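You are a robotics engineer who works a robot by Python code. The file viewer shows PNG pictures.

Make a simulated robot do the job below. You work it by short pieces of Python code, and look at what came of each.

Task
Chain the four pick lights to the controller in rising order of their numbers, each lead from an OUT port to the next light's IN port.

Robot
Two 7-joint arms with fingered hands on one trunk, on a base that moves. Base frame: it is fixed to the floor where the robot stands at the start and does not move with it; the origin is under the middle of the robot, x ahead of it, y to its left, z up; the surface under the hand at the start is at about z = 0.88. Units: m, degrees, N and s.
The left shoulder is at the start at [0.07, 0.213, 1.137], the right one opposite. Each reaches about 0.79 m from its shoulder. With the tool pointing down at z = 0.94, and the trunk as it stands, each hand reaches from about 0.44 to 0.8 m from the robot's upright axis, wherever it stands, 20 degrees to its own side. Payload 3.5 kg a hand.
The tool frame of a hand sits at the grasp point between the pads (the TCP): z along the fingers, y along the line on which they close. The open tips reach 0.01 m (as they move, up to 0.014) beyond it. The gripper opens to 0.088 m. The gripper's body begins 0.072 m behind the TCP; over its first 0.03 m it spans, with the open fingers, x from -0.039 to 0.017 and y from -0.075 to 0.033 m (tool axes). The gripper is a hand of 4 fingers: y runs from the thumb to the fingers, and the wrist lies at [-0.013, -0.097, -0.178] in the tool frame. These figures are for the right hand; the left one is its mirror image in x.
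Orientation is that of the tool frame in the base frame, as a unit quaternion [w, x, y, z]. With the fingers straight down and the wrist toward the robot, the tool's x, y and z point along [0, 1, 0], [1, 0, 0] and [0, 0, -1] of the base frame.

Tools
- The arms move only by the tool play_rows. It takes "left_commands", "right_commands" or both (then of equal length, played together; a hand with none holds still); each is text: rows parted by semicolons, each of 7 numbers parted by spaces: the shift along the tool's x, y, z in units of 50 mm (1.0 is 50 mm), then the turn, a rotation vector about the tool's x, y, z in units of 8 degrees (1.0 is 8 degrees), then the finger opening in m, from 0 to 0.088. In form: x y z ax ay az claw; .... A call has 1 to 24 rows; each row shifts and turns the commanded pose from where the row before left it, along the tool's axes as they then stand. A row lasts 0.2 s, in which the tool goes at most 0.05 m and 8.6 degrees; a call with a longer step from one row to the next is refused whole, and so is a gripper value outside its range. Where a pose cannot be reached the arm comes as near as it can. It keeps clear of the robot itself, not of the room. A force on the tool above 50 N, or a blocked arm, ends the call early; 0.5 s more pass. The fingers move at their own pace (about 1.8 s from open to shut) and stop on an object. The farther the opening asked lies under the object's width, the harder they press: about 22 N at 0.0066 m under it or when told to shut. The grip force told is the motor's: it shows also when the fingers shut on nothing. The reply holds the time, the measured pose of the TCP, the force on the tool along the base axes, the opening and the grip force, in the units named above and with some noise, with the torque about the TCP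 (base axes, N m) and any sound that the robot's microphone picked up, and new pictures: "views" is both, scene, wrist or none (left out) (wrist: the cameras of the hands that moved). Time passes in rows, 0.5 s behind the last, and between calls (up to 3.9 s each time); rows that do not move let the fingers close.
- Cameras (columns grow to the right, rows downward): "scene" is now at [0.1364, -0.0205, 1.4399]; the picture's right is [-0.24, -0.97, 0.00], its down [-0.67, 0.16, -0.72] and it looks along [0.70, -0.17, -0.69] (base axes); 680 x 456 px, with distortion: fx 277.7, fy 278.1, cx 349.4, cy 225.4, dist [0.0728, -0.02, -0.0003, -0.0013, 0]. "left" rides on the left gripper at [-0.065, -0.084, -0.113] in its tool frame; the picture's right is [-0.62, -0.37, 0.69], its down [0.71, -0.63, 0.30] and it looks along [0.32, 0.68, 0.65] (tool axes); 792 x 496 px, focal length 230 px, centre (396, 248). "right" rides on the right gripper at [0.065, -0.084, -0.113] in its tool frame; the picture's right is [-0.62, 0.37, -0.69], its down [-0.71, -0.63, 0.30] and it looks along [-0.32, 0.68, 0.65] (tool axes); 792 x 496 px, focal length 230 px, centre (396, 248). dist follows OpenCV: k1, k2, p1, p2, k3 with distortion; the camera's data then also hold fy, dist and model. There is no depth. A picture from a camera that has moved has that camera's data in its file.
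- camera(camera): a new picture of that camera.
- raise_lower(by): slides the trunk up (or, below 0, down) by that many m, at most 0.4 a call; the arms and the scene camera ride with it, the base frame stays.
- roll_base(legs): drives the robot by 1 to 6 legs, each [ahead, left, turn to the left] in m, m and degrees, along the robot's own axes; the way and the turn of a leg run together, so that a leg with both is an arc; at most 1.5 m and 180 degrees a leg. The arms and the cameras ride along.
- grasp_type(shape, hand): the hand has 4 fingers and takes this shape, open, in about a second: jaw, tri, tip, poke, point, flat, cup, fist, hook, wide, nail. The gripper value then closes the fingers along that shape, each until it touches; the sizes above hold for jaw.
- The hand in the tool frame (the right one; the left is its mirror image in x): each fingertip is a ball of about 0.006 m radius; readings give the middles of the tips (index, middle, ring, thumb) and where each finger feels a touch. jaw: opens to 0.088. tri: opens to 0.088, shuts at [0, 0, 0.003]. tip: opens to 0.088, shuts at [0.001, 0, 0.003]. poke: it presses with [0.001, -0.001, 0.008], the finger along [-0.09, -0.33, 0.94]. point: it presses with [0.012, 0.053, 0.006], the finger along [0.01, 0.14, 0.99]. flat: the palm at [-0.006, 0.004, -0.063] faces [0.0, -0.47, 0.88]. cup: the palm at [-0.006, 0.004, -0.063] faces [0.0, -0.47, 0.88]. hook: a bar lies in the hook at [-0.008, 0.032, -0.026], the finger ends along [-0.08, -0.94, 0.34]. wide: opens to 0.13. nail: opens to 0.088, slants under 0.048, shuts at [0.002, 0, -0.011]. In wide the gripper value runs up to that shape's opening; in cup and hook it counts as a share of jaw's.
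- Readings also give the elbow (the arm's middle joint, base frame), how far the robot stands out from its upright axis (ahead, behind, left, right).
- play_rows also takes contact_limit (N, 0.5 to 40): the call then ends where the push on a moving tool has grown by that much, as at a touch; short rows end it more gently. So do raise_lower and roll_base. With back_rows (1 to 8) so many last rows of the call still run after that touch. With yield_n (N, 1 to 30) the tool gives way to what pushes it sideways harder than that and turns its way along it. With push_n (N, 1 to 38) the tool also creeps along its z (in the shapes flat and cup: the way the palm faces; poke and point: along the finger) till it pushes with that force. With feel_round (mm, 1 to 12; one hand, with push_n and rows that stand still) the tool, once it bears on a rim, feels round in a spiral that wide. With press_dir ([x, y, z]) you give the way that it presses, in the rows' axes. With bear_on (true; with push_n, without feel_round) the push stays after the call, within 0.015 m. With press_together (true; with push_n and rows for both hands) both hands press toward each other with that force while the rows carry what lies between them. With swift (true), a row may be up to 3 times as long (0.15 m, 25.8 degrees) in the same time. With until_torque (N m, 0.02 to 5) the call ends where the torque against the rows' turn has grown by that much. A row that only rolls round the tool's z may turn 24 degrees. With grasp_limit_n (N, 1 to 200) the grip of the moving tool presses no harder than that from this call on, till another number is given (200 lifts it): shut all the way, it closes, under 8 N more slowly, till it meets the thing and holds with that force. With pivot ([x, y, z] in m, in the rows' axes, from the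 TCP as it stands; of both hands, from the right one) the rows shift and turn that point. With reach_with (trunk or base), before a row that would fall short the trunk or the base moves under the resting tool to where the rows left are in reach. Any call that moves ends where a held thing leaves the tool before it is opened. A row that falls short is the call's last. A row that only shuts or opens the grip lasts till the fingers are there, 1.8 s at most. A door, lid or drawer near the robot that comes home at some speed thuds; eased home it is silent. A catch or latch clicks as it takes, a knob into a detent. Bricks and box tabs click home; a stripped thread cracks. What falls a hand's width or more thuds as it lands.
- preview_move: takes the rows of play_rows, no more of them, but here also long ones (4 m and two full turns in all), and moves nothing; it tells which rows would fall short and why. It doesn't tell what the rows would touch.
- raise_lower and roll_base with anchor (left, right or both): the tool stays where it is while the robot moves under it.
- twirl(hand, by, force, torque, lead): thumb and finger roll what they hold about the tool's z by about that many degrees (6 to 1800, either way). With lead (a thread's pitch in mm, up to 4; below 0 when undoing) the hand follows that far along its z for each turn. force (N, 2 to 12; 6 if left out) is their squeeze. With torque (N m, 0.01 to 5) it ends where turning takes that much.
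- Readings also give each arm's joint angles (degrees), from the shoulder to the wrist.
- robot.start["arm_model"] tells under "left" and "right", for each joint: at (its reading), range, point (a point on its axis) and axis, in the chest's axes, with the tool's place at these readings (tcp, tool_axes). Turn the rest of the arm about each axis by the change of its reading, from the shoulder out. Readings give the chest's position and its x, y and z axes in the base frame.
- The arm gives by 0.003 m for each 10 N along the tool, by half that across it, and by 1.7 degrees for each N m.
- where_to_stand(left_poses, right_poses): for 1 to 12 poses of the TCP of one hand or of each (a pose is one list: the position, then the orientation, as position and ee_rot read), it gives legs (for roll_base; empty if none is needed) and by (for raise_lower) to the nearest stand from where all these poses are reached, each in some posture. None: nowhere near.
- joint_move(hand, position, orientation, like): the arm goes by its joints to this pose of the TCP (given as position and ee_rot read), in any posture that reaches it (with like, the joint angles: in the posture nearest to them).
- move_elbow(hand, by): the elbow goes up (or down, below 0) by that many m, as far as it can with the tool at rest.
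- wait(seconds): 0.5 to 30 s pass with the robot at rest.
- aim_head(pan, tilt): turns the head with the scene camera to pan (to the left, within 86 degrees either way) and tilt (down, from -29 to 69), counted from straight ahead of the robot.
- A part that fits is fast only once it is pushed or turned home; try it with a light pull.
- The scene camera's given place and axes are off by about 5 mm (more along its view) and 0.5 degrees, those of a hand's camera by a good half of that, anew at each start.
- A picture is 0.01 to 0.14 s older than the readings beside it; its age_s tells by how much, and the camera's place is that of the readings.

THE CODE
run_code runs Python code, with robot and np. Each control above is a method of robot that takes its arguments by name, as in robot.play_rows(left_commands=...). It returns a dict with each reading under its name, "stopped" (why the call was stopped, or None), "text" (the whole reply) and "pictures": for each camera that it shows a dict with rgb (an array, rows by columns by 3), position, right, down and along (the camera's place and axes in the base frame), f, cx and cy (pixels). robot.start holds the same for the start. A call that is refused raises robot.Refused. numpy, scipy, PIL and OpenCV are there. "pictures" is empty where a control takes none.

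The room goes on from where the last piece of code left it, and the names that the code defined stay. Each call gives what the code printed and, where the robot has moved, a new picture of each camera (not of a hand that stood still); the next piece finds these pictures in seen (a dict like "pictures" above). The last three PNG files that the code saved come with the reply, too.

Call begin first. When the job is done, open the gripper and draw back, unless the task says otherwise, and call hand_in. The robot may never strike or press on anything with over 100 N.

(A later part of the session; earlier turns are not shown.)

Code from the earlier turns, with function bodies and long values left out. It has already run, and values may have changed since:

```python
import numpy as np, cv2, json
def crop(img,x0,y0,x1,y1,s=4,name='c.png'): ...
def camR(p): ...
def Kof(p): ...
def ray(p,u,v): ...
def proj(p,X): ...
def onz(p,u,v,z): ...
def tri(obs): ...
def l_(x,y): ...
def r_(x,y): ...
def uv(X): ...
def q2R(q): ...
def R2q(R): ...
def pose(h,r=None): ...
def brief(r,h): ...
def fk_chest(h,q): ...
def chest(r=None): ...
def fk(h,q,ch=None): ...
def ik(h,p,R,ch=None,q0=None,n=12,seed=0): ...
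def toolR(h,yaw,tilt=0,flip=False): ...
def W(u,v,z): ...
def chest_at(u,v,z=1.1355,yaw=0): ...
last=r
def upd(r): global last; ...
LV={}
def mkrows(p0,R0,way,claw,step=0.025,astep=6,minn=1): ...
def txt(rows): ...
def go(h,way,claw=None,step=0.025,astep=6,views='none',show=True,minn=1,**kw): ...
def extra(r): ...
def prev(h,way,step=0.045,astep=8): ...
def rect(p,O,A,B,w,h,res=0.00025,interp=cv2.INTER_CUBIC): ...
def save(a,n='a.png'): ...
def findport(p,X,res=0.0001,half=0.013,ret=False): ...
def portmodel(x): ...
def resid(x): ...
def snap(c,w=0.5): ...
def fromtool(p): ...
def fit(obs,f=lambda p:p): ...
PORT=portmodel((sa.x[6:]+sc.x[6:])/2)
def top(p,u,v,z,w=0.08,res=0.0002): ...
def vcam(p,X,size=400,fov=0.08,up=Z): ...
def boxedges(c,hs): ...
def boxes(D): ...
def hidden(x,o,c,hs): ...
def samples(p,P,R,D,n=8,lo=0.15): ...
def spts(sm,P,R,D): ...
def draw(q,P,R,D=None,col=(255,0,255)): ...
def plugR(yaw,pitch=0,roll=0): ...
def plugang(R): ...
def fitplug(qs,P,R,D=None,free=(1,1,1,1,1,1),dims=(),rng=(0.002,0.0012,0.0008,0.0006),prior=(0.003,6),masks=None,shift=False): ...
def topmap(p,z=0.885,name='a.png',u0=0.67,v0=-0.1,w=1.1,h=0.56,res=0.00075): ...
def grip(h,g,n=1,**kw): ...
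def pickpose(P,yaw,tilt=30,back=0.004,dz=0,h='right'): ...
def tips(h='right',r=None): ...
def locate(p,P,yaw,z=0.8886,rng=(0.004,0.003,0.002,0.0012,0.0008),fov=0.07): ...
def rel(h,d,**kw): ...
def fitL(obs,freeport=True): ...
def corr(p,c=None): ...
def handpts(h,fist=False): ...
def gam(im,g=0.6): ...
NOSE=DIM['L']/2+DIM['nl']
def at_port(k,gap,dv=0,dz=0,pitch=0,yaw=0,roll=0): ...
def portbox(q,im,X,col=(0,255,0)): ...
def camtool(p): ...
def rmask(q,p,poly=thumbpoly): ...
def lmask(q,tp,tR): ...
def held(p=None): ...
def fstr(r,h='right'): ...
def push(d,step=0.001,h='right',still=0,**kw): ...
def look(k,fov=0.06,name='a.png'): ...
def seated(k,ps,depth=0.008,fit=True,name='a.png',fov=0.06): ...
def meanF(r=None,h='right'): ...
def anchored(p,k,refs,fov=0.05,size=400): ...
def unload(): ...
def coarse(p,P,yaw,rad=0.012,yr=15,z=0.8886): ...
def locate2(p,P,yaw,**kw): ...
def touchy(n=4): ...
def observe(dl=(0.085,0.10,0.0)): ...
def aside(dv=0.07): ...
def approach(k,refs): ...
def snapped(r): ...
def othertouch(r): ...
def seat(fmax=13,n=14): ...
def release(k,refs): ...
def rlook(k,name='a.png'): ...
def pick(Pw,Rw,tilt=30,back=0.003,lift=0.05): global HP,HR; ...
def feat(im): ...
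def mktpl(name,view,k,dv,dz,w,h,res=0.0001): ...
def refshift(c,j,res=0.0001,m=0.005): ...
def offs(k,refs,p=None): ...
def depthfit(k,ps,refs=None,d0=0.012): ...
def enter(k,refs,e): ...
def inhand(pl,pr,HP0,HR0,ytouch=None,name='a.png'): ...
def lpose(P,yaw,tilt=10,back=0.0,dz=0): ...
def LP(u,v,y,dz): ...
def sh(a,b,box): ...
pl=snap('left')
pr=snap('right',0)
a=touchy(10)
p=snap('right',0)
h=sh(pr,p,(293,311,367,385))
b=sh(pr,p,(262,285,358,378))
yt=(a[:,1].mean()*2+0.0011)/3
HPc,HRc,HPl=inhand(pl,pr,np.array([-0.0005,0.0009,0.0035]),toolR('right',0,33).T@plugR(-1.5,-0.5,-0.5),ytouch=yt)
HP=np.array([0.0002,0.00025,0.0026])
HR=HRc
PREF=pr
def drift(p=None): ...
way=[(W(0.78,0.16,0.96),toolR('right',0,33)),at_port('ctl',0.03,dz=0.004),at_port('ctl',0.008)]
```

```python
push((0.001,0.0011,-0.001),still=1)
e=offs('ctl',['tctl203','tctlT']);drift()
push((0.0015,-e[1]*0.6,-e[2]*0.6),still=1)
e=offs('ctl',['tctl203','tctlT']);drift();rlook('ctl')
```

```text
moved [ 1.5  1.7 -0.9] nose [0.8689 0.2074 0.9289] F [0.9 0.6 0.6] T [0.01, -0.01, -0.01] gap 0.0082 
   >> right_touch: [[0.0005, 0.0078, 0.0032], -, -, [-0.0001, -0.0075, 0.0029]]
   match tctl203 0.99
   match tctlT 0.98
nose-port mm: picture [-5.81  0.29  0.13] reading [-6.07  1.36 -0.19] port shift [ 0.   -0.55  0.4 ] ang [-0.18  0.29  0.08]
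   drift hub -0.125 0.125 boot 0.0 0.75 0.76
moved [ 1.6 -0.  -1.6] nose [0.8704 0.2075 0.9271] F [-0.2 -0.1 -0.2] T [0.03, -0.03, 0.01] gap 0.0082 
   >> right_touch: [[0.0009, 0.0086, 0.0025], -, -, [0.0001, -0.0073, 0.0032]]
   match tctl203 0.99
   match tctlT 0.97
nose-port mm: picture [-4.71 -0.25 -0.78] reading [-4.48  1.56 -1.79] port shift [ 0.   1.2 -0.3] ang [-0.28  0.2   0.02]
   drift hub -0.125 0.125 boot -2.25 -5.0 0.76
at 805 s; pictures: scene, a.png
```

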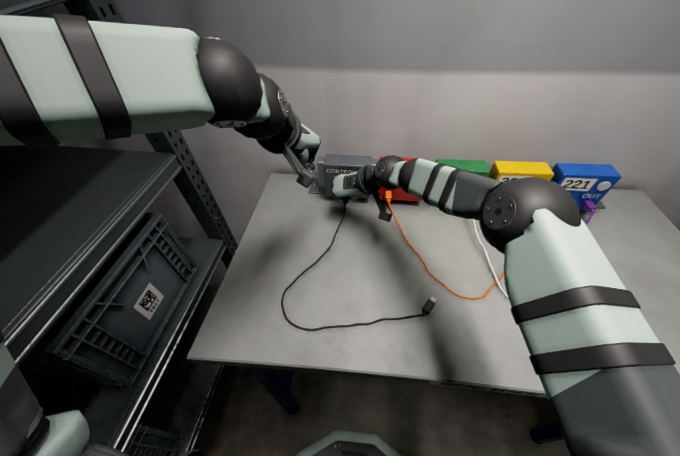

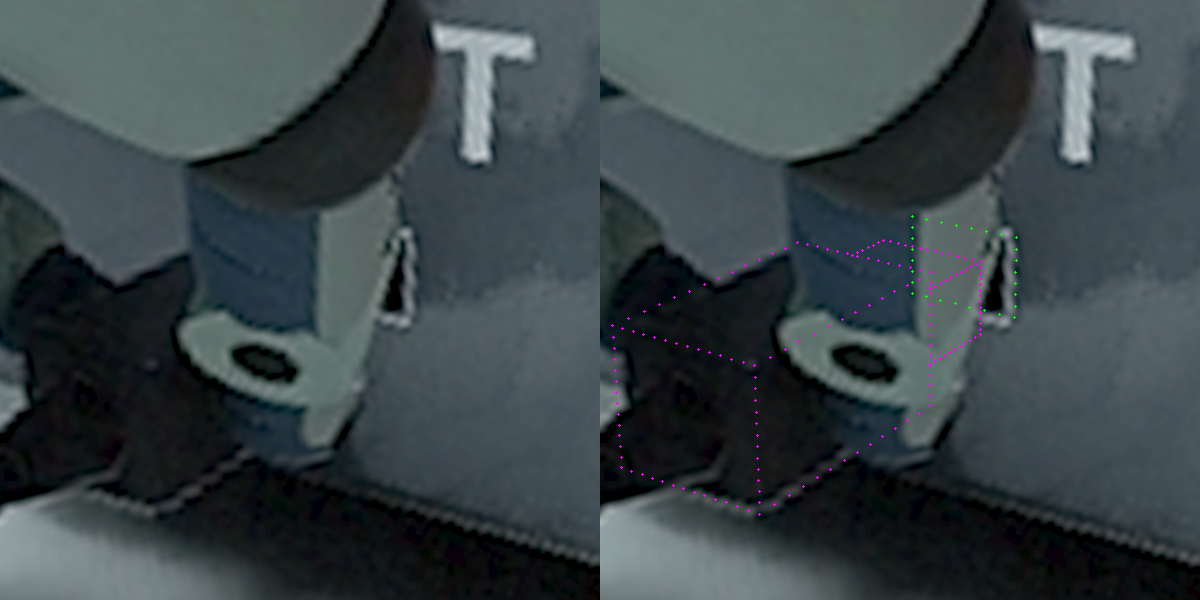

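```python
for i in range(3):
    push((0.0005,-e[1]+0.0001,-e[2]+0.0001),still=1)
    e=offs('ctl',['tctl203','tctlT'])
    if abs(e[1]-0.0001)<0.0004 and abs(e[2]-0.0001)<0.0004: break
drift()
```

```text
moved [-0.7  0.   1.7] nose [0.8697 0.2077 0.9287] F [1.5 0.2 0.5] T [-0.01, -0.02, 0.02] gap 0.0082 
   >> right_touch: [[0.0008, 0.0079, 0.0032], -, -, [0.0001, -0.008, 0.0038]]
   match tctl203 0.98
   match tctlT 0.97
nose-port mm: picture [-2.87  1.01 -0.08] reading [-5.19  1.5  -0.19] port shift [ 0.   0.3 -1.2] ang [-0.28  0.28 -0.05]
moved [ 1.3 -2.5  0.4] nose [0.871  0.2052 0.9291] F [ 0.  -1.  -1.2] T [0.03, 0.0, 0.01] gap 0.0082 
   >> right_touch: [[0.0005, 0.0078, 0.0029], -, -, [-0.0005, -0.0081, 0.0027]]
   match tctl203 0.99
   match tctlT 0.84
nose-port mm: picture [-3.59 -1.23  1.23] reading [-3.89 -0.84  0.21] port shift [ 0.   1.3 -1.4] ang [-0.28  0.21  0.  ]
moved [0.5 2.5 0.1] nose [0.8715 0.2078 0.9291] F [ 0.6  0.3 -0.1] T [0.0, 0.02, -0.01] gap 0.0082 
   >> right_touch: [[0.0004, 0.0084, 0.003], -, -, [0.002, -0.0076, 0.0031]]
   match tctl203 0.99
   match tctlT 0.97
nose-port mm: picture [-1.95  1.11  0.27] reading [-3.36  1.47  0.42] port shift [-0.    1.05 -0.95] ang [-0.24  0.34 -0.01]
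   drift hub -1.625 -1.0 boot 0.0 -1.0 0.72
at 809 s; pictures: scene
```

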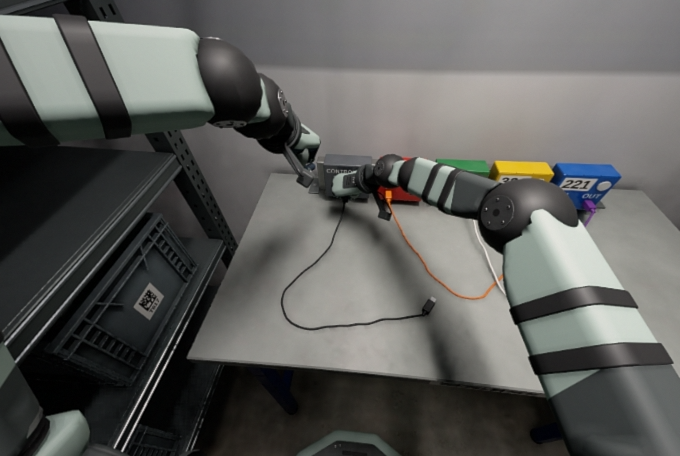

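```python
def seatview(ps,name='a.png'):
    ims=[]
    for p in ps:
        P,R=held(p);q=vcam(corr(p),P,500,0.06);q['rgb']=gam(q['rgb'],0.4);ims.append(draw(q,P,R))
    save(np.hstack(ims),name)
p1=LV['right']
p=snap('right');drift();print(last['right_touch'],last['right_fingertips'][3])
seatview([PREF,p1,p])
```

```text
drift hub -1.125 -0.625 boot 0.0 -0.5 0.69
[[0.0014, 0.0085, 0.0023], None, None, [0.0005, -0.0079, 0.0022]] [0.0015, -0.0114, 0.0027]
at 810 s; pictures: scene, a.png
```

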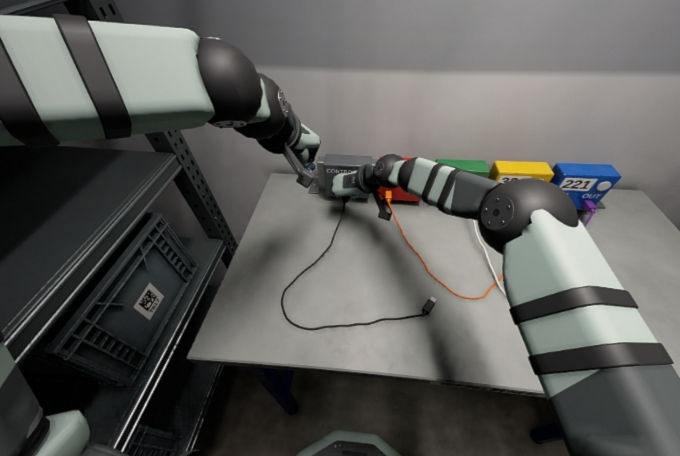

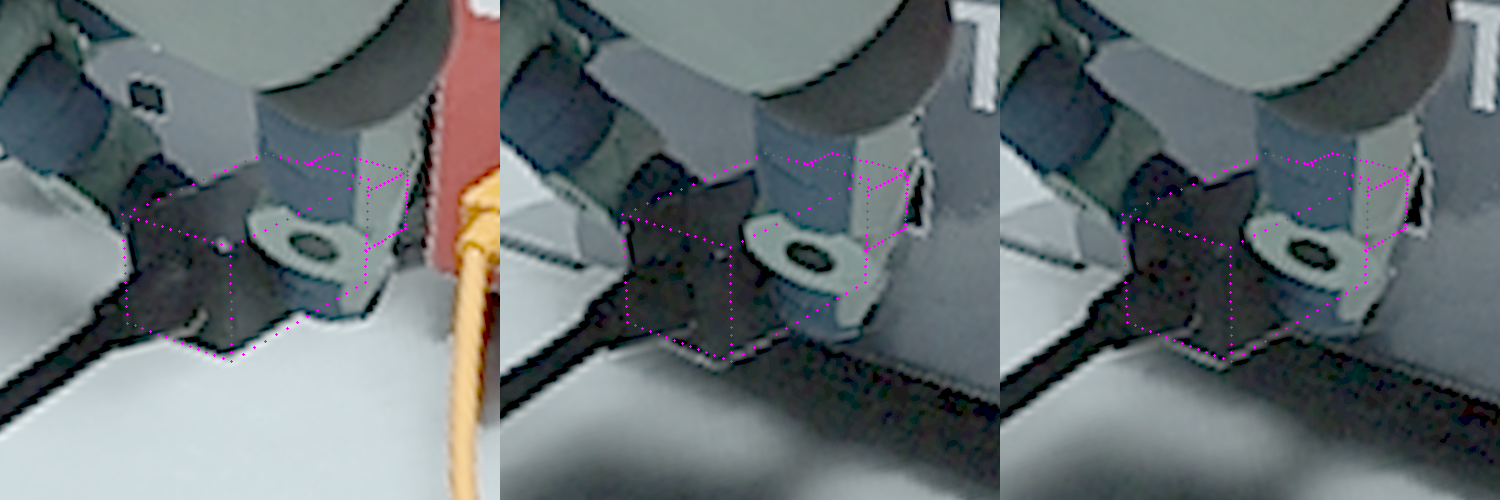

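```python
def offs2(k,refs):
    e=offs(k,refs);p=LV['right'];h=sh(PREF,p,(293,311,367,385));dl=-(h[0]+h[1])/2
    P2,R2=held();e2=uv(P2+R2[:,0]*NOSE-PORT[k]);du=(e2[0]-e[0])/2
    e=e+np.array([du,0.5*du,-0.25*du])+np.array([-0.00035,-0.0008,-0.00025])*dl
    print('   thumb shift px %.2f -> nose'%dl,(e*1000).round(2));return e
ok=False
for i in range(5):
    e=offs2('ctl',['tctl203'])
    if abs(e[1])<0.00055 and abs(e[2]-0.0001)<0.00055: ok=True;break
    push((-0.0045-e[0] if e[0]>-0.003 else 0,-0.7*e[1],-0.7*(e[2]-0.0001)),still=1)
if ok:
    r=push((-e[0]+0.008,-e[1]*0.5,-e[2]*0.5),step=0.001,contact_limit=2.5)
    e=offs2('ctl',['tctl203'])
seatview([PREF,LV['right']],'b.png');rlook('ctl')
```

```text
match tctl203 0.98
nose-port mm: picture [-1.96  1.06  0.3 ] reading [-3.36  1.47  0.42] port shift [ 0.   1.1 -1. ] ang [-0.24  0.34 -0.01]
   thumb shift px 0.88 -> nose [-2.97  0.01  0.26]
moved [ 3.9 -1.3 -1.4] nose [0.8754 0.2063 0.9279] F [-1.1 -1.5 -0.9] T [0.04, 0.02, -0.01] gap 0.0082 stopped in row 7 (right hand): the force on the tool changed
   >> right_touch: [[0.001, 0.008, 0.0032], -, -, [0.0008, -0.008, 0.0033]]
   match tctl203 0.98
nose-port mm: picture [1.56 0.14 0.18] reading [ 0.61  0.25 -0.68] port shift [-0.   1.  -0.7] ang [-0.38  0.24 -0.01]
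   thumb shift px 0.25 -> nose [ 1.   -0.3   0.23]
at 812 s; pictures: scene, right, b.png, a.png
```

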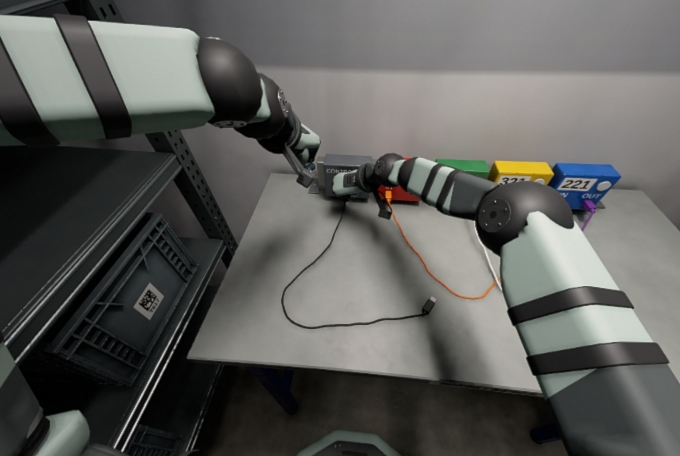

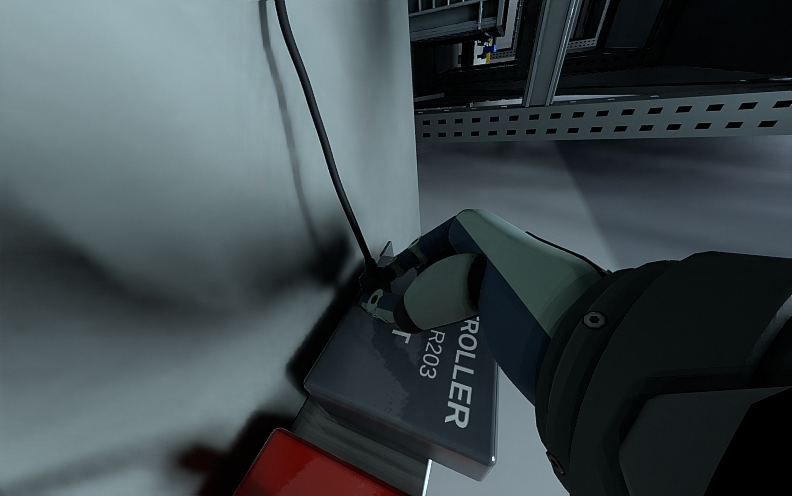

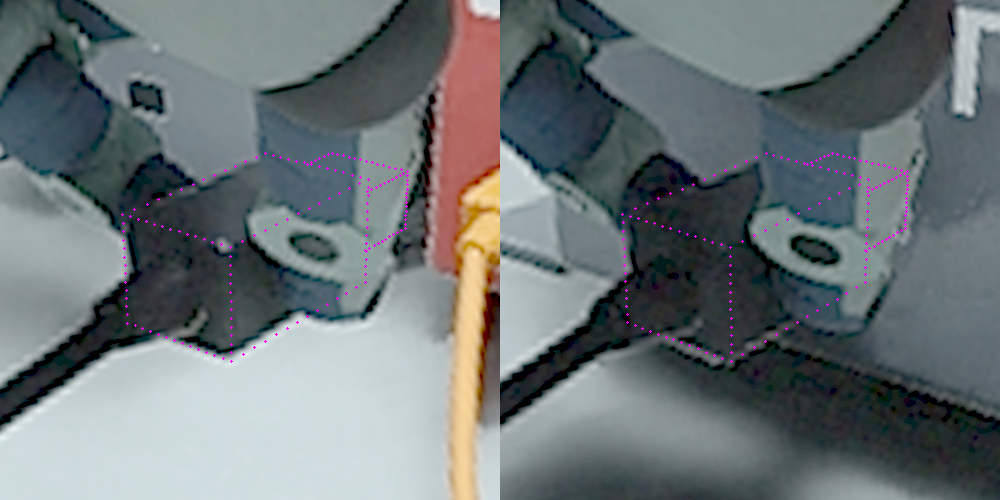

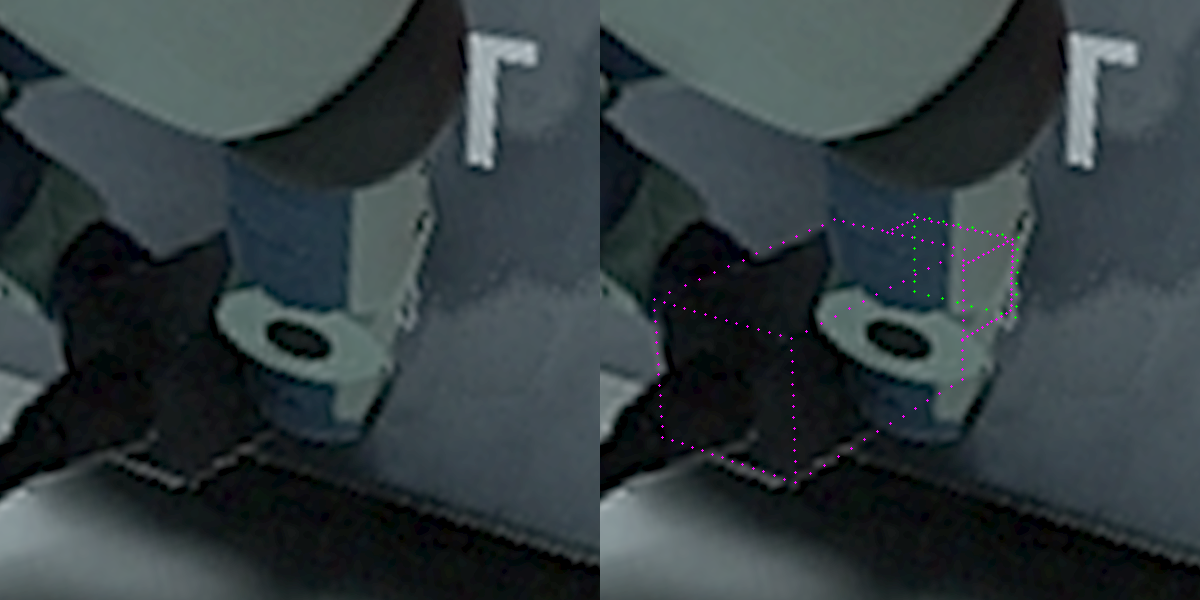

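```python
ps=[]
for i in range(3):
    r=push((0.0012,0,0),step=0.002,still=3);F=meanF()
    e=offs2('ctl',['tctl203']);ps.append(LV['right'])
    if F[0]<-4.5: break
seatview(ps,'b.png')
```

```text
moved [ 0.4  0.3 -0.6] nose [0.8758 0.2067 0.9276] F [-3.5 -1.8  0. ] T [-0.02, 0.0, -0.05] gap 0.0082 
   >> right_mean force: [-3.89, -1.15, 0.0]
   >> right_touch: [[0.0015, 0.0082, 0.0027], -, -, [0.0007, -0.0083, 0.0027]]
   match tctl203 0.99
nose-port mm: picture [ 1.86  0.51 -0.46] reading [ 0.97  0.59 -1.28] port shift [0.  0.  0.5] ang [-0.32  0.24 -0.02]
   thumb shift px 0.38 -> nose [ 1.29 -0.01 -0.44]
moved [0.6 1.4 0.7] nose [0.8765 0.2081 0.9282] F [-4.3 -1.9 -0.4] T [-0.01, -0.01, -0.06] gap 0.0082 
   >> right_mean force: [-4.51, -1.5, 0.08]
   >> right_touch: [[0.0006, 0.0069, 0.0029], -, -, [0.0014, -0.0079, 0.0038]]
   match tctl203 0.99
nose-port mm: picture [ 2.02  0.69 -0.25] reading [ 1.6   2.   -0.66] port shift [-0.   0.1  0.6] ang [-0.33  0.2  -0.03]
   thumb shift px 0.38 -> nose [ 1.68  0.28 -0.29]
moved [ 0.7  0.4 -0.3] nose [0.8771 0.2085 0.9279] F [-6.4 -1.5 -0.6] T [-0.04, 0.02, -0.04] gap 0.0084 
   >> right_mean force: [-6.11, -1.2, 0.43]
   >> right_touch: [[0.0012, 0.0082, 0.003], -, -, [0.0007, -0.008, 0.0032]]
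   match tctl203 0.99
nose-port mm: picture [ 2.83  0.56 -0.32] reading [ 2.26  2.39 -0.96] port shift [ 0.   1.1 -1.1] ang [-0.29  0.07  0.  ]
   thumb shift px 0.44 -> nose [ 2.39  0.07 -0.36]
at 817 s; pictures: scene, b.png
```

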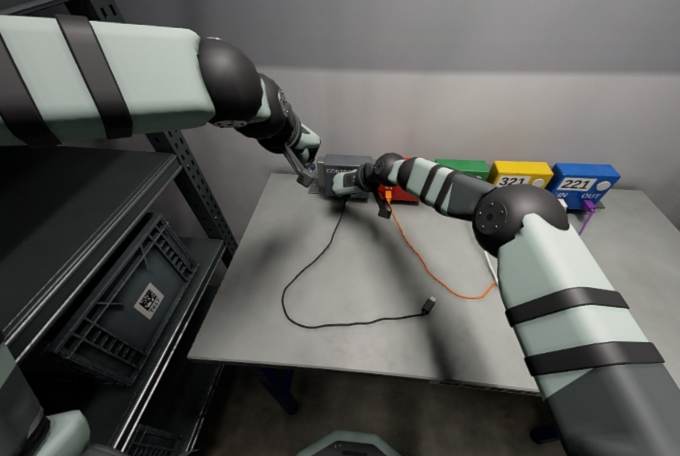

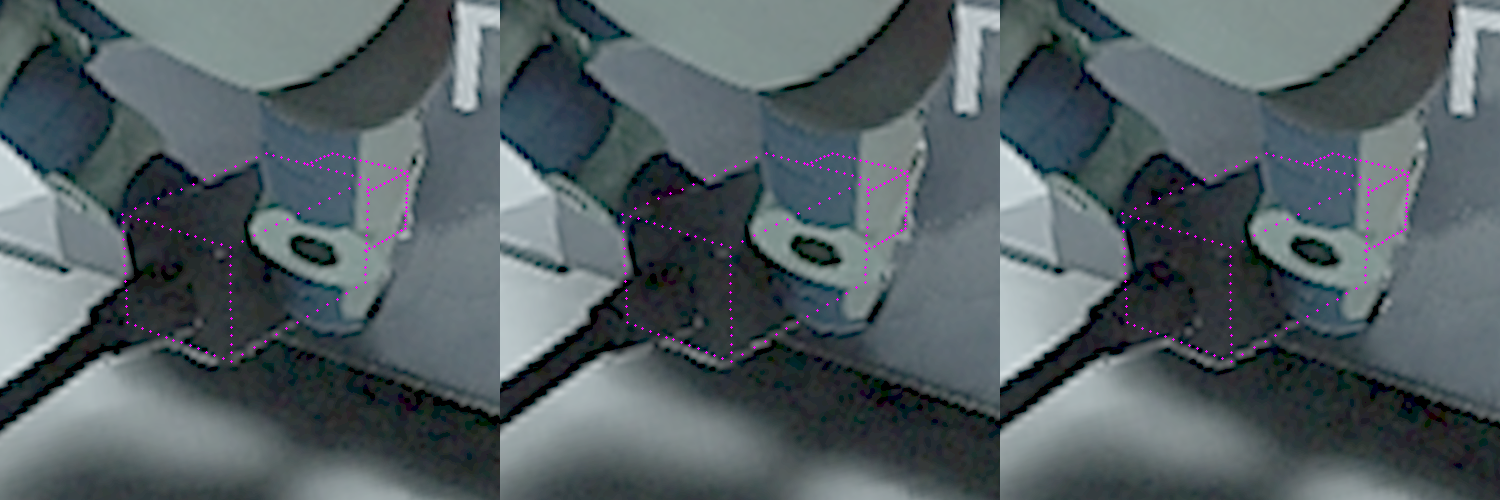

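```python
ps=[]
r=push((0,-0.0007,0.0002),step=0.002,still=3);e=offs2('ctl',['tctl203']);ps.append(LV['right'])
for i in range(2):
    r=push((0.0012,0,0),step=0.002,still=3);F=meanF()
    e=offs2('ctl',['tctl203']);ps.append(LV['right'])
    if F[0]<-8: break
seatview(ps,'b.png')
```

```text
moved [ 1.9 -0.8 -0.4] nose [0.879  0.2077 0.9275] F [-3.3 -2.1 -0.1] T [-0.05, -0.03, -0.03] gap 0.0084 
   >> right_mean force: [-4.97, -1.24, 0.12]
   >> right_touch: [[0.0008, 0.0079, 0.0029], -, -, [0.0, -0.0084, 0.0034]]
   match tctl203 0.98
nose-port mm: picture [ 3.6  -0.21  0.22] reading [ 4.17  1.54 -1.35] port shift [ 0.   0.6 -1.4] ang [-0.35  0.19  0.03]
   thumb shift px 0.12 -> nose [ 3.84 -0.17  0.12]
moved [ 0.  -0.4 -0.1] nose [0.8791 0.2073 0.9274] F [-5.4 -3.1 -0.2] T [0.01, -0.02, -0.03] gap 0.0084 
   >> right_mean force: [-4.16, -1.18, 0.04]
   >> right_touch: [[0.0006, 0.0084, 0.0028], -, -, [-0.0004, -0.0083, 0.003]]
   match tctl203 0.98
nose-port mm: picture [ 3.64 -0.71  0.06] reading [ 4.22  1.16 -1.44] port shift [ 0.   0.6 -1.4] ang [-0.39  0.13  0.03]
   thumb shift px -0.75 -> nose [4.2  0.04 0.18]
moved [ 0.5  0.1 -0.3] nose [0.8796 0.2074 0.9271] F [-6.1 -3.1 -0.1] T [0.03, 0.0, -0.06] gap 0.0085 
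   >> right_mean force: [-6.6, -2.01, -0.07]
   >> right_touch: [[0.0012, 0.0076, 0.0035], -, -, [0.0005, -0.0081, 0.0031]]
   match tctl203 0.98
nose-port mm: picture [ 6.01  0.34 -0.55] reading [ 4.6   0.51 -0.36] port shift [ 0.  -0.4 -1.4] ang [-0.36  0.02 -0.  ]
   thumb shift px -0.62 -> nose [ 5.52  0.49 -0.22]
at 821 s; pictures: scene, b.png
```

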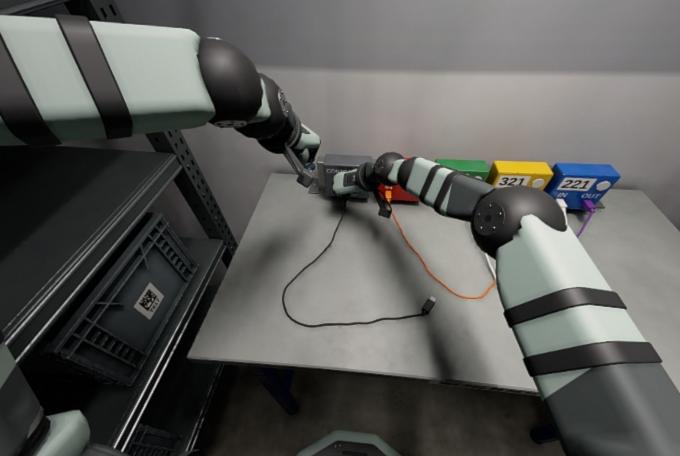

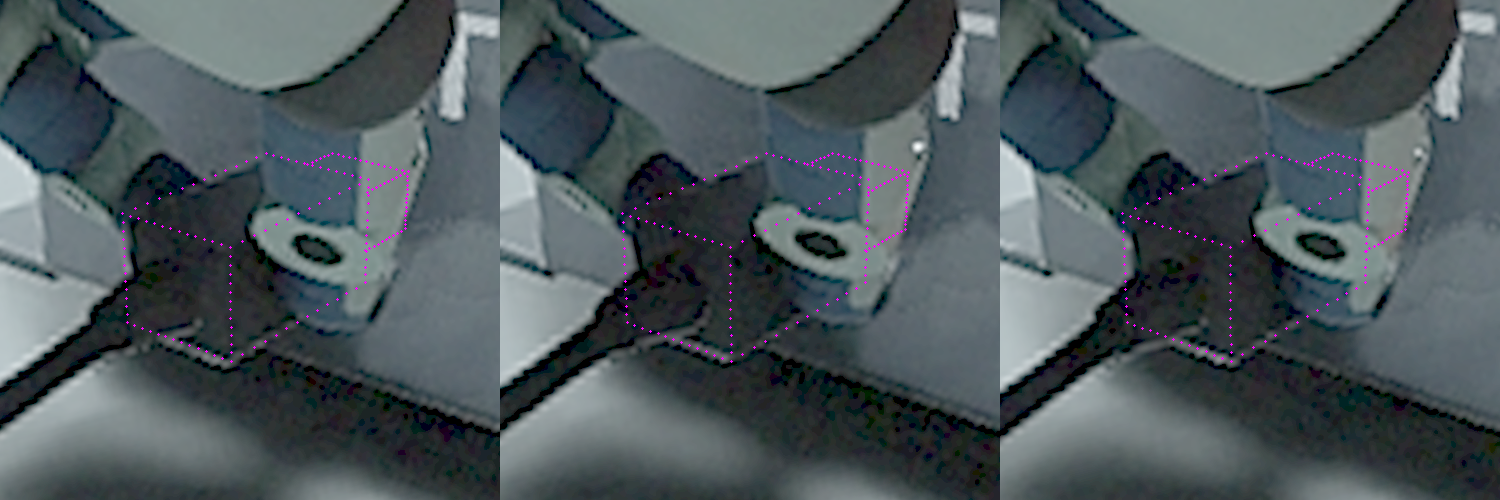

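```python
push((0,-0.0006,0),step=0.002,still=3)
ok=seat();print(ok)
e=offs2('ctl',['tctl203']);seatview([LV['right']],'b.png')
```

```text
moved [ 0.1 -0.2  0. ] nose [0.8796 0.2064 0.9285] F [-6.6 -1.6  0.5] T [-0.01, 0.04, -0.04] gap 0.0085 
   >> right_mean force: [-6.73, -1.38, 0.2]
   >> right_touch: [[0.0009, 0.0082, 0.0027], -, -, [-0.0001, -0.0085, 0.0035]]
moved [0.2 0.7 0.2] nose [0.8798 0.2072 0.9287] F [-7.1 -0.9  0.4] T [-0.02, 0.02, -0.03] gap 0.0082 
   >> right_mean force: [-7.9, -1.3, 0.15]
   >> right_touch: [[0.0015, 0.0078, 0.0028], -, -, [0.0, -0.0081, 0.0031]]
moved [ 1.5 -1.3  0.9] nose [0.8813 0.2059 0.9295] F [-9.  -2.2  0.7] T [0.02, 0.03, -0.03] gap 0.0082 
   >> right_mean force: [-9.7, -0.95, 0.49]
   >> right_touch: [[0.0007, 0.0074, 0.0036], -, -, [0.0004, -0.0084, 0.003]]
moved [ 0.4  1.1 -2.3] nose [0.8816 0.2069 0.9272] F [-11.   -2.3   1. ] T [0.0, 0.02, -0.01] gap 0.0083 
   >> right_mean force: [-11.27, -1.52, 0.59]
   >> right_touch: [[0.0009, 0.0069, 0.0025], -, -, [-0.0004, -0.009, 0.0034]]
moved [0.5 0.2 0.2] nose [0.8821 0.2072 0.9274] F [-13.2  -2.    1.1] T [-0.03, 0.0, -0.07] gap 0.0088 
   >> right_mean force: [-12.83, -1.56, 0.97]
   >> right_touch: [[0.0005, 0.0066, 0.0024], -, -, [0.0009, -0.0091, 0.0027]]
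moved [2.3 1.  1.5] nose [0.8844 0.2082 0.9289] F [-14.7  -2.6   1.7] T [-0.08, 0.04, -0.04] gap 0.0088 
   >> right_mean force: [-14.57, -0.43, 1.9]
   >> right_touch: [[0.0019, 0.007, 0.0023], -, -, [0.0015, -0.0093, 0.0038]]
moved [0.1 0.  0. ] nose [0.8845 0.2082 0.9289] F [-13.5  -2.    2.2] T [-0.05, 0.03, -0.06] gap 0.0092 
   >> right_mean force: [-14.63, -0.8, 2.26]
   >> right_touch: [[0.0009, 0.0075, 0.0035], -, -, [0.0012, -0.009, 0.0029]]
moved [ 0.4  0.1 -0.7] nose [0.8849 0.2083 0.9282] F [-9.8 -2.7  1.5] T [-0.03, 0.0, -0.06] gap 0.0093 
   >> right_mean force: [-10.43, -1.62, 1.74]
   >> right_touch: [[0.0012, 0.0079, 0.0035], -, -, [0.0009, -0.0091, 0.0031]]
   >> heard: snap
True
   match tctl203 0.98
nose-port mm: picture [11.7   0.42 -0.13] reading [10.05  2.13 -0.61] port shift [-0.   0.9 -0.8] ang [-0.28  0.03  0.06]
   thumb shift px -0.00 -> nose [10.87  0.01  0.08]
at 829 s; pictures: scene, right, b.png
```

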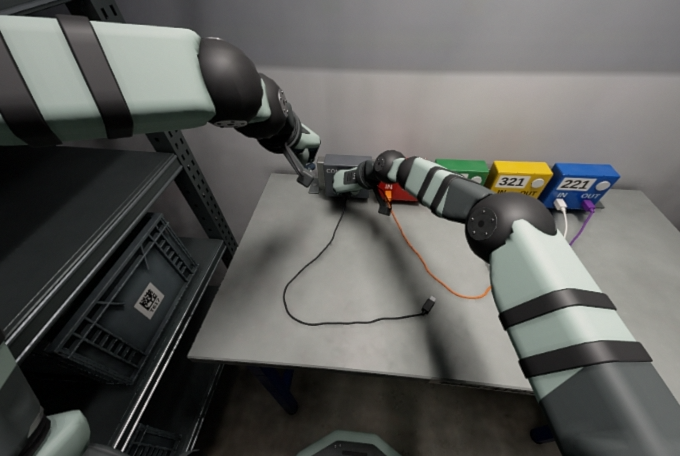

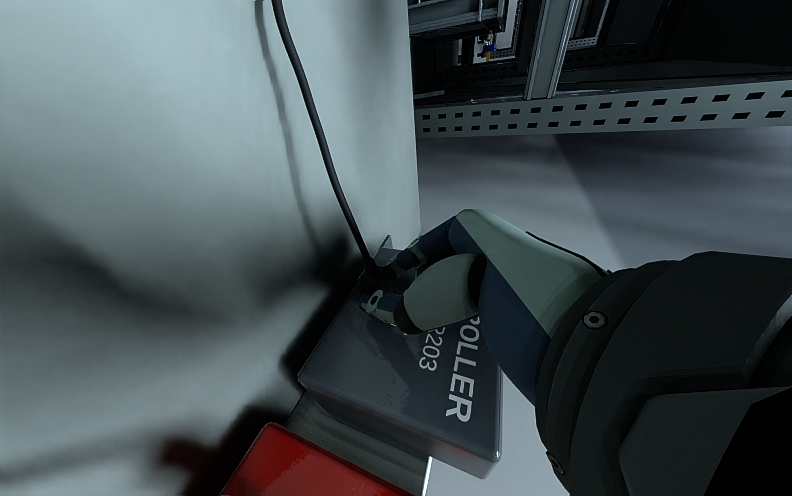

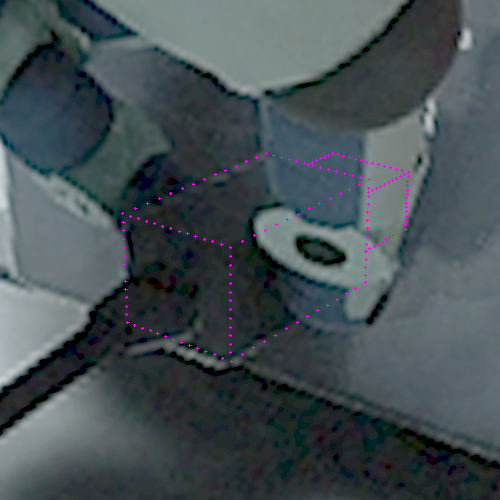

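```python
upd(robot.wait(seconds=0.5));print(meanF())
release('ctl',['tctl203'])
```

```text
[-9.5936 -2.6086  1.21  ]
moved [-0.5 -2.3  1.3] nose [0.8844 0.206  0.9296] F [-2.4 -2.  -1.2] T [0.03, 0.03, -0.09] gap 0.0092 
   >> right_mean force: [-2.36, -1.75, -0.78]
   >> right_touch: [[0.0011, 0.0083, 0.0026], -, -, [0.0002, -0.0078, 0.0033]]
moved [-1.5  0.7 -2.5] nose [0.8829 0.2067 0.9271] F [ 0.9 -2.9  0.5] T [0.02, -0.01, -0.08] gap 0.0089 
   >> right_mean force: [1.14, -2.4, 0.28]
   >> right_touch: [[0.0012, 0.0067, 0.0023], -, -, [-0.0013, -0.0092, 0.0031]]
right uv [0.8553 0.2082 0.9305] F(uv) [0.1 0.1 0.5] T [0.0, -0.03, 0.02] gap 0.0309 gf 0.1 stop None t 833.5
   >> left_mean force: [0.17, -0.02, -0.12]
   >> right_mean force: [0.43, -0.65, 0.03]
   >> right joints allow a turn about the tool's z of: [140.0, -10.0]
moved [-12.4  -1.1   2.2] nose [0.8698 0.2075 0.9304] F [ 0.4  0.1 -0.2] T [0.02, 0.0, 0.0] gap 0.0309 
moved [-8.4  0.6 36.6] nose [0.8614 0.2081 0.967 ] F [-0.3  0.6  0.4] T [0.01, -0.02, 0.01] gap 0.0309 
   match tctl203 0.98
ctl nose depth, dv, dz (mm) [11.3 -0.1 -0.1]
at 836 s; pictures: scene, right, a.png
```

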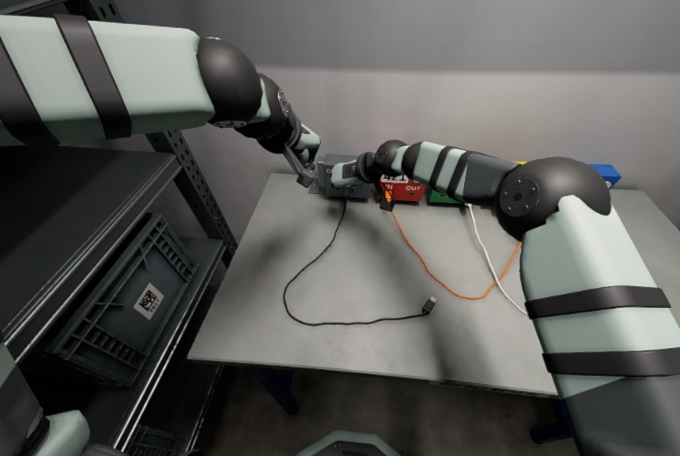

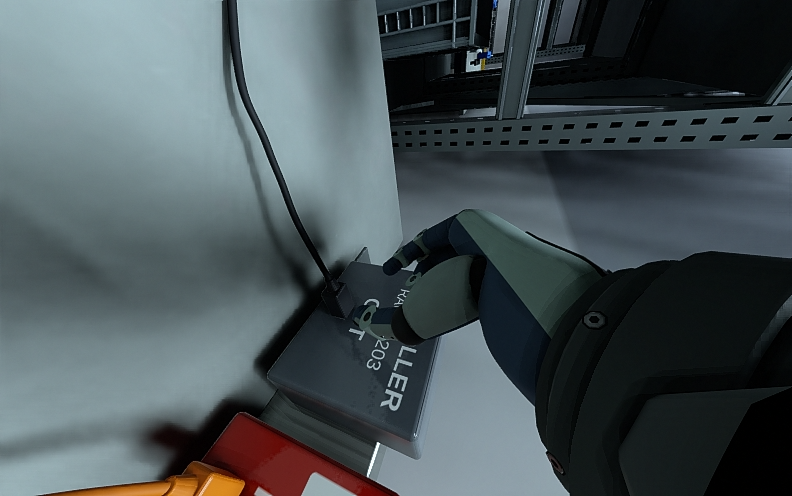

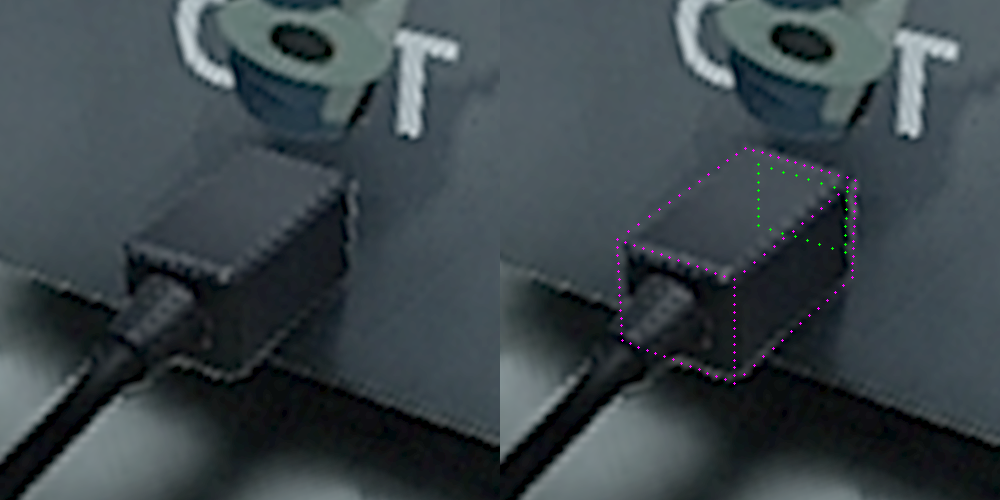

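```python
grip('right',0.036,1)
go('right',[(W(0.78,0.15,1.01),toolR('right',-8,33)),(W(0.72,0.0,1.03),toolR('right',-25,33))],step=0.02)
r=upd(robot.roll_base(legs=[[-0.09,-0.03,0]]));print(r['stopped'],uv(np.array(r['chest position'])),r['robot x, y, heading'],r['stands out'])
topmap(LV['scene'],v0=0.05,w=0.9)
B2=W(0.578,0.005,0.8886)
prev('right',[pickpose(B2,-30,33,0.002,dz=0.05),pickpose(B2,-30,33,0.002)]);
```

```text
right uv [0.7205 0.0002 1.028 ] F(uv) [-0.6 -0.3 -0.7] T [-0.02, 0.01, 0.0] gap 0.0359 gf 0.0 stop None t 840.6
   err mm [ 0.5448  0.2139 -2.    ] deg [-0.01 -0.25 -0.07] q [151.8, 17.3, 15.9, 115.1, -0.3, 3.3, -78.4]
   >> right joints allow a turn about the tool's z of: [110.0, -110.0]
None [0.0782 0.1065 1.1364] [0.0874, 0.0972, -7.0] [0.58, 0.265, 0.37, 0.357]
every row is in reach
right fingertips at the last pose, as now bent (base frame): [[0.588, -0.045, 0.889], [0.558, -0.056, 0.928], [0.563, -0.063, 0.941], [0.558, -0.084, 0.889]]
at 842 s; pictures: scene, right, left, a.png
```

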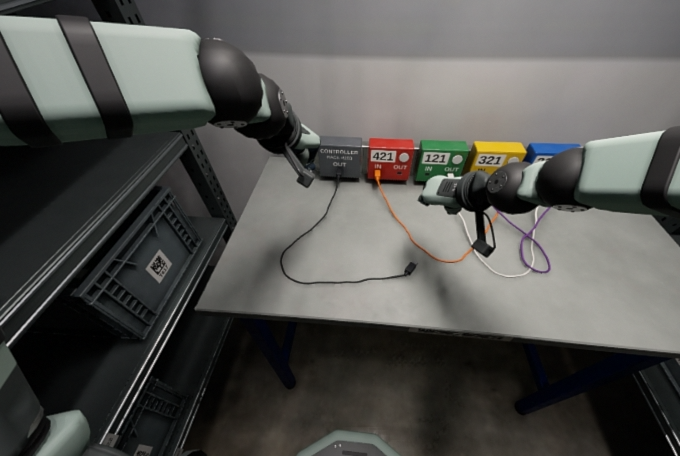

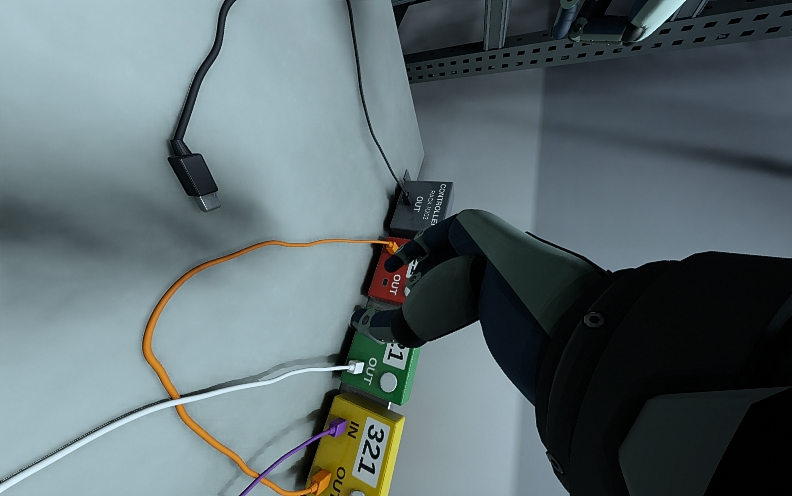

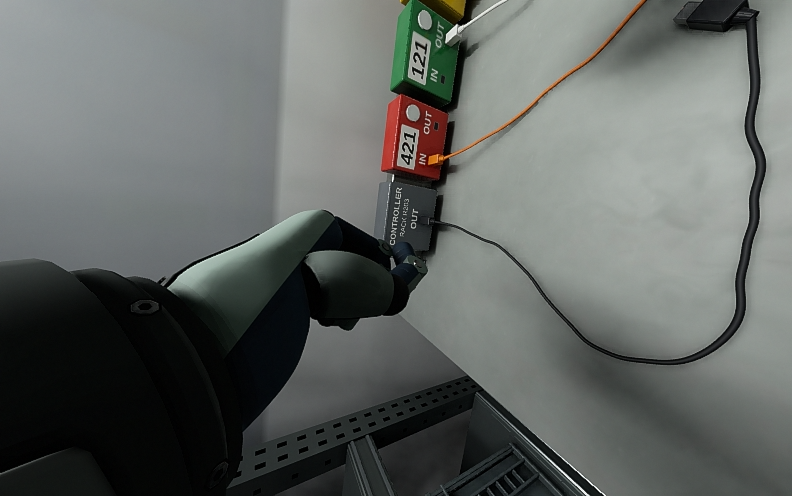

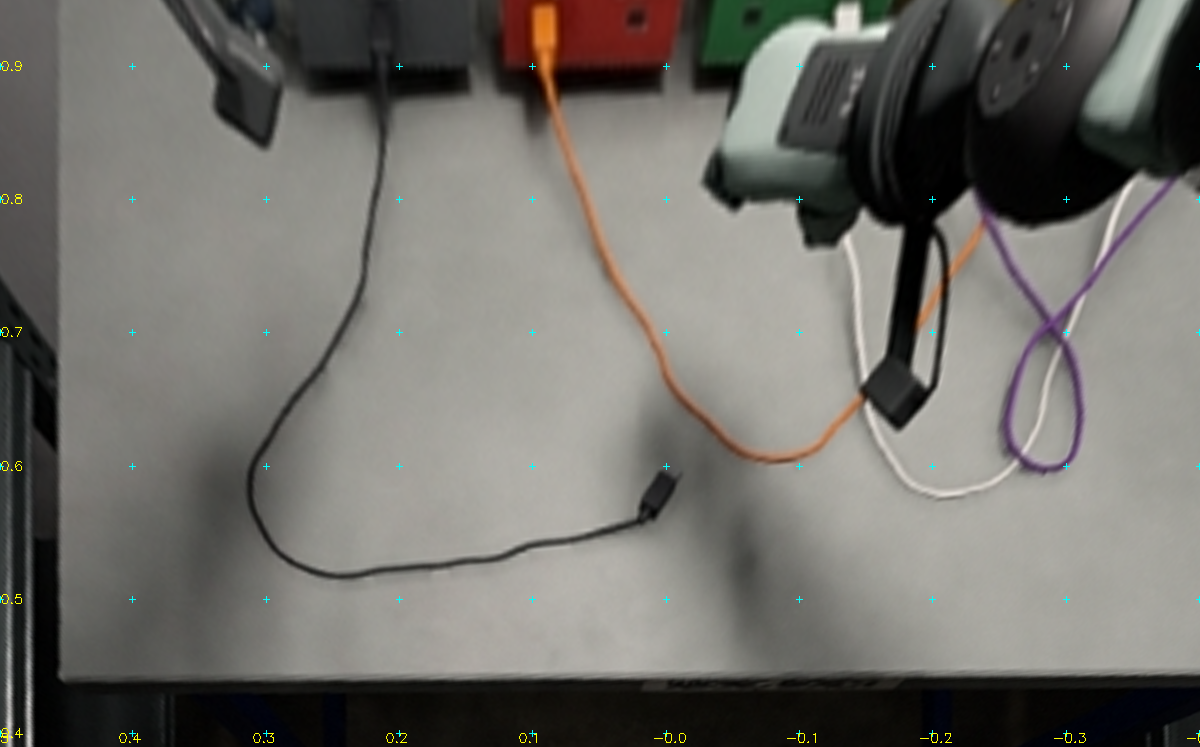

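```python
go('right',[pickpose(B2,-30,33,0.002,dz=0.07),pickpose(B2,-30,33,0.002,dz=0.035)],step=0.015)
pr=snap('right')
Pw,Rw,im=locate2(pr,B2,-30,rad=0.012,yr=15)
y=plugang(Rw)[0]
go('right',pickpose(Pw,y,33,0.002,dz=0.024),step=0.008,show=False)
pr=snap('right');Pw2,Rw2,im2=locate(pr,Pw,y,rng=(0.0015,0.001,0.0008))
save(gam(np.hstack([im,im2]),0.6))
```

```text
right uv [0.5742 0.0088 0.9258] F(uv) [ 0.2 -0.3 -0.4] T [0.0, -0.01, -0.02] gap 0.0359 gf 0.0 stop None t 844.7
   err mm [-1.3638  1.6301 -0.5883] deg [ 0.21  0.07 -0.17] q [139.7, 7.7, 19.9, 126.4, 3.4, 30.1, -67.6]
   >> right joints allow a turn about the tool's z of: [20.0, -100.0]
plug [0.5695 0.0073 0.8886] [-34.065  -0.      0.   ]
plug [0.5682 0.0072 0.8886] [-33.3663  -0.       0.    ]
at 847 s; pictures: scene, right, a.png
```

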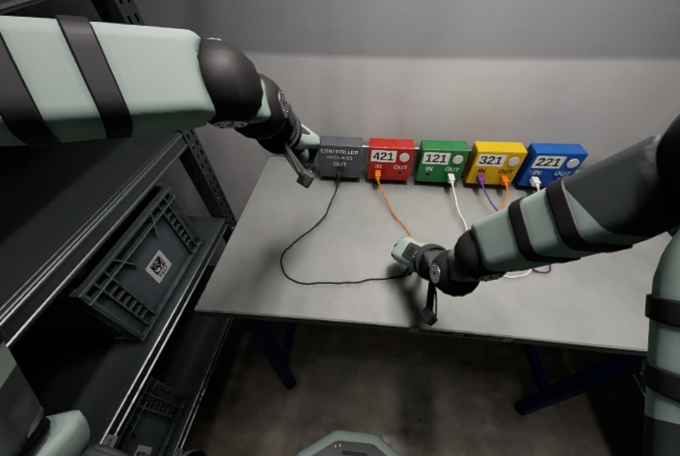

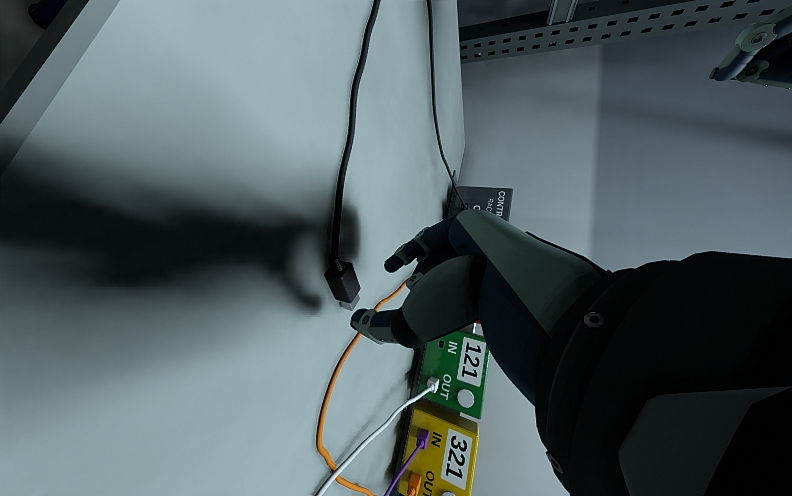

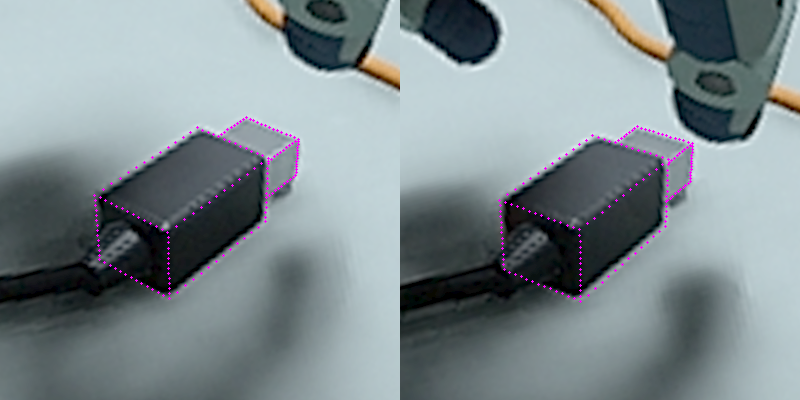

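```python
Pw=(Pw+Pw2)/2;y=(y+plugang(Rw2)[0])/2;Rw=plugR(y)
tg=pickpose(Pw,y,33,0.0025,dz=0.0)
r=go('right',tg,step=0.004,contact_limit=2.5)
pr=snap('right');tp,tR=camtool(pr)
print('cam err',uv(tp-tg[0])*1000)
P2,R2,im=locate(pr,Pw,y,rng=(0.0015,0.001,0.0008))
print('HP est',tR.T@(P2-tp)*1000)
save(gam(im,0.6))
```

```text
right uv [0.5675 0.0096 0.893 ] F(uv) [ 0.6 -0.6  0.1] T [0.02, 0.03, 0.01] gap 0.0359 gf 0.1 stop None t 848.2
   err mm [ 1.3036 -0.2653  1.6117] deg [ 0.11 -0.01 -0.02] q [134.1, 3.7, 20.4, 126.6, 7.0, 37.5, -60.8]
   >> right joints allow a turn about the tool's z of: [20.0, -100.0]
cam err [-0.0212 -0.1317  0.2564]
plug [0.5656 0.0079 0.8886] [-32.6238  -0.       0.    ]
HP est [ 1.1138 -1.8449  2.9036]
at 849 s; pictures: scene, right, a.png
```

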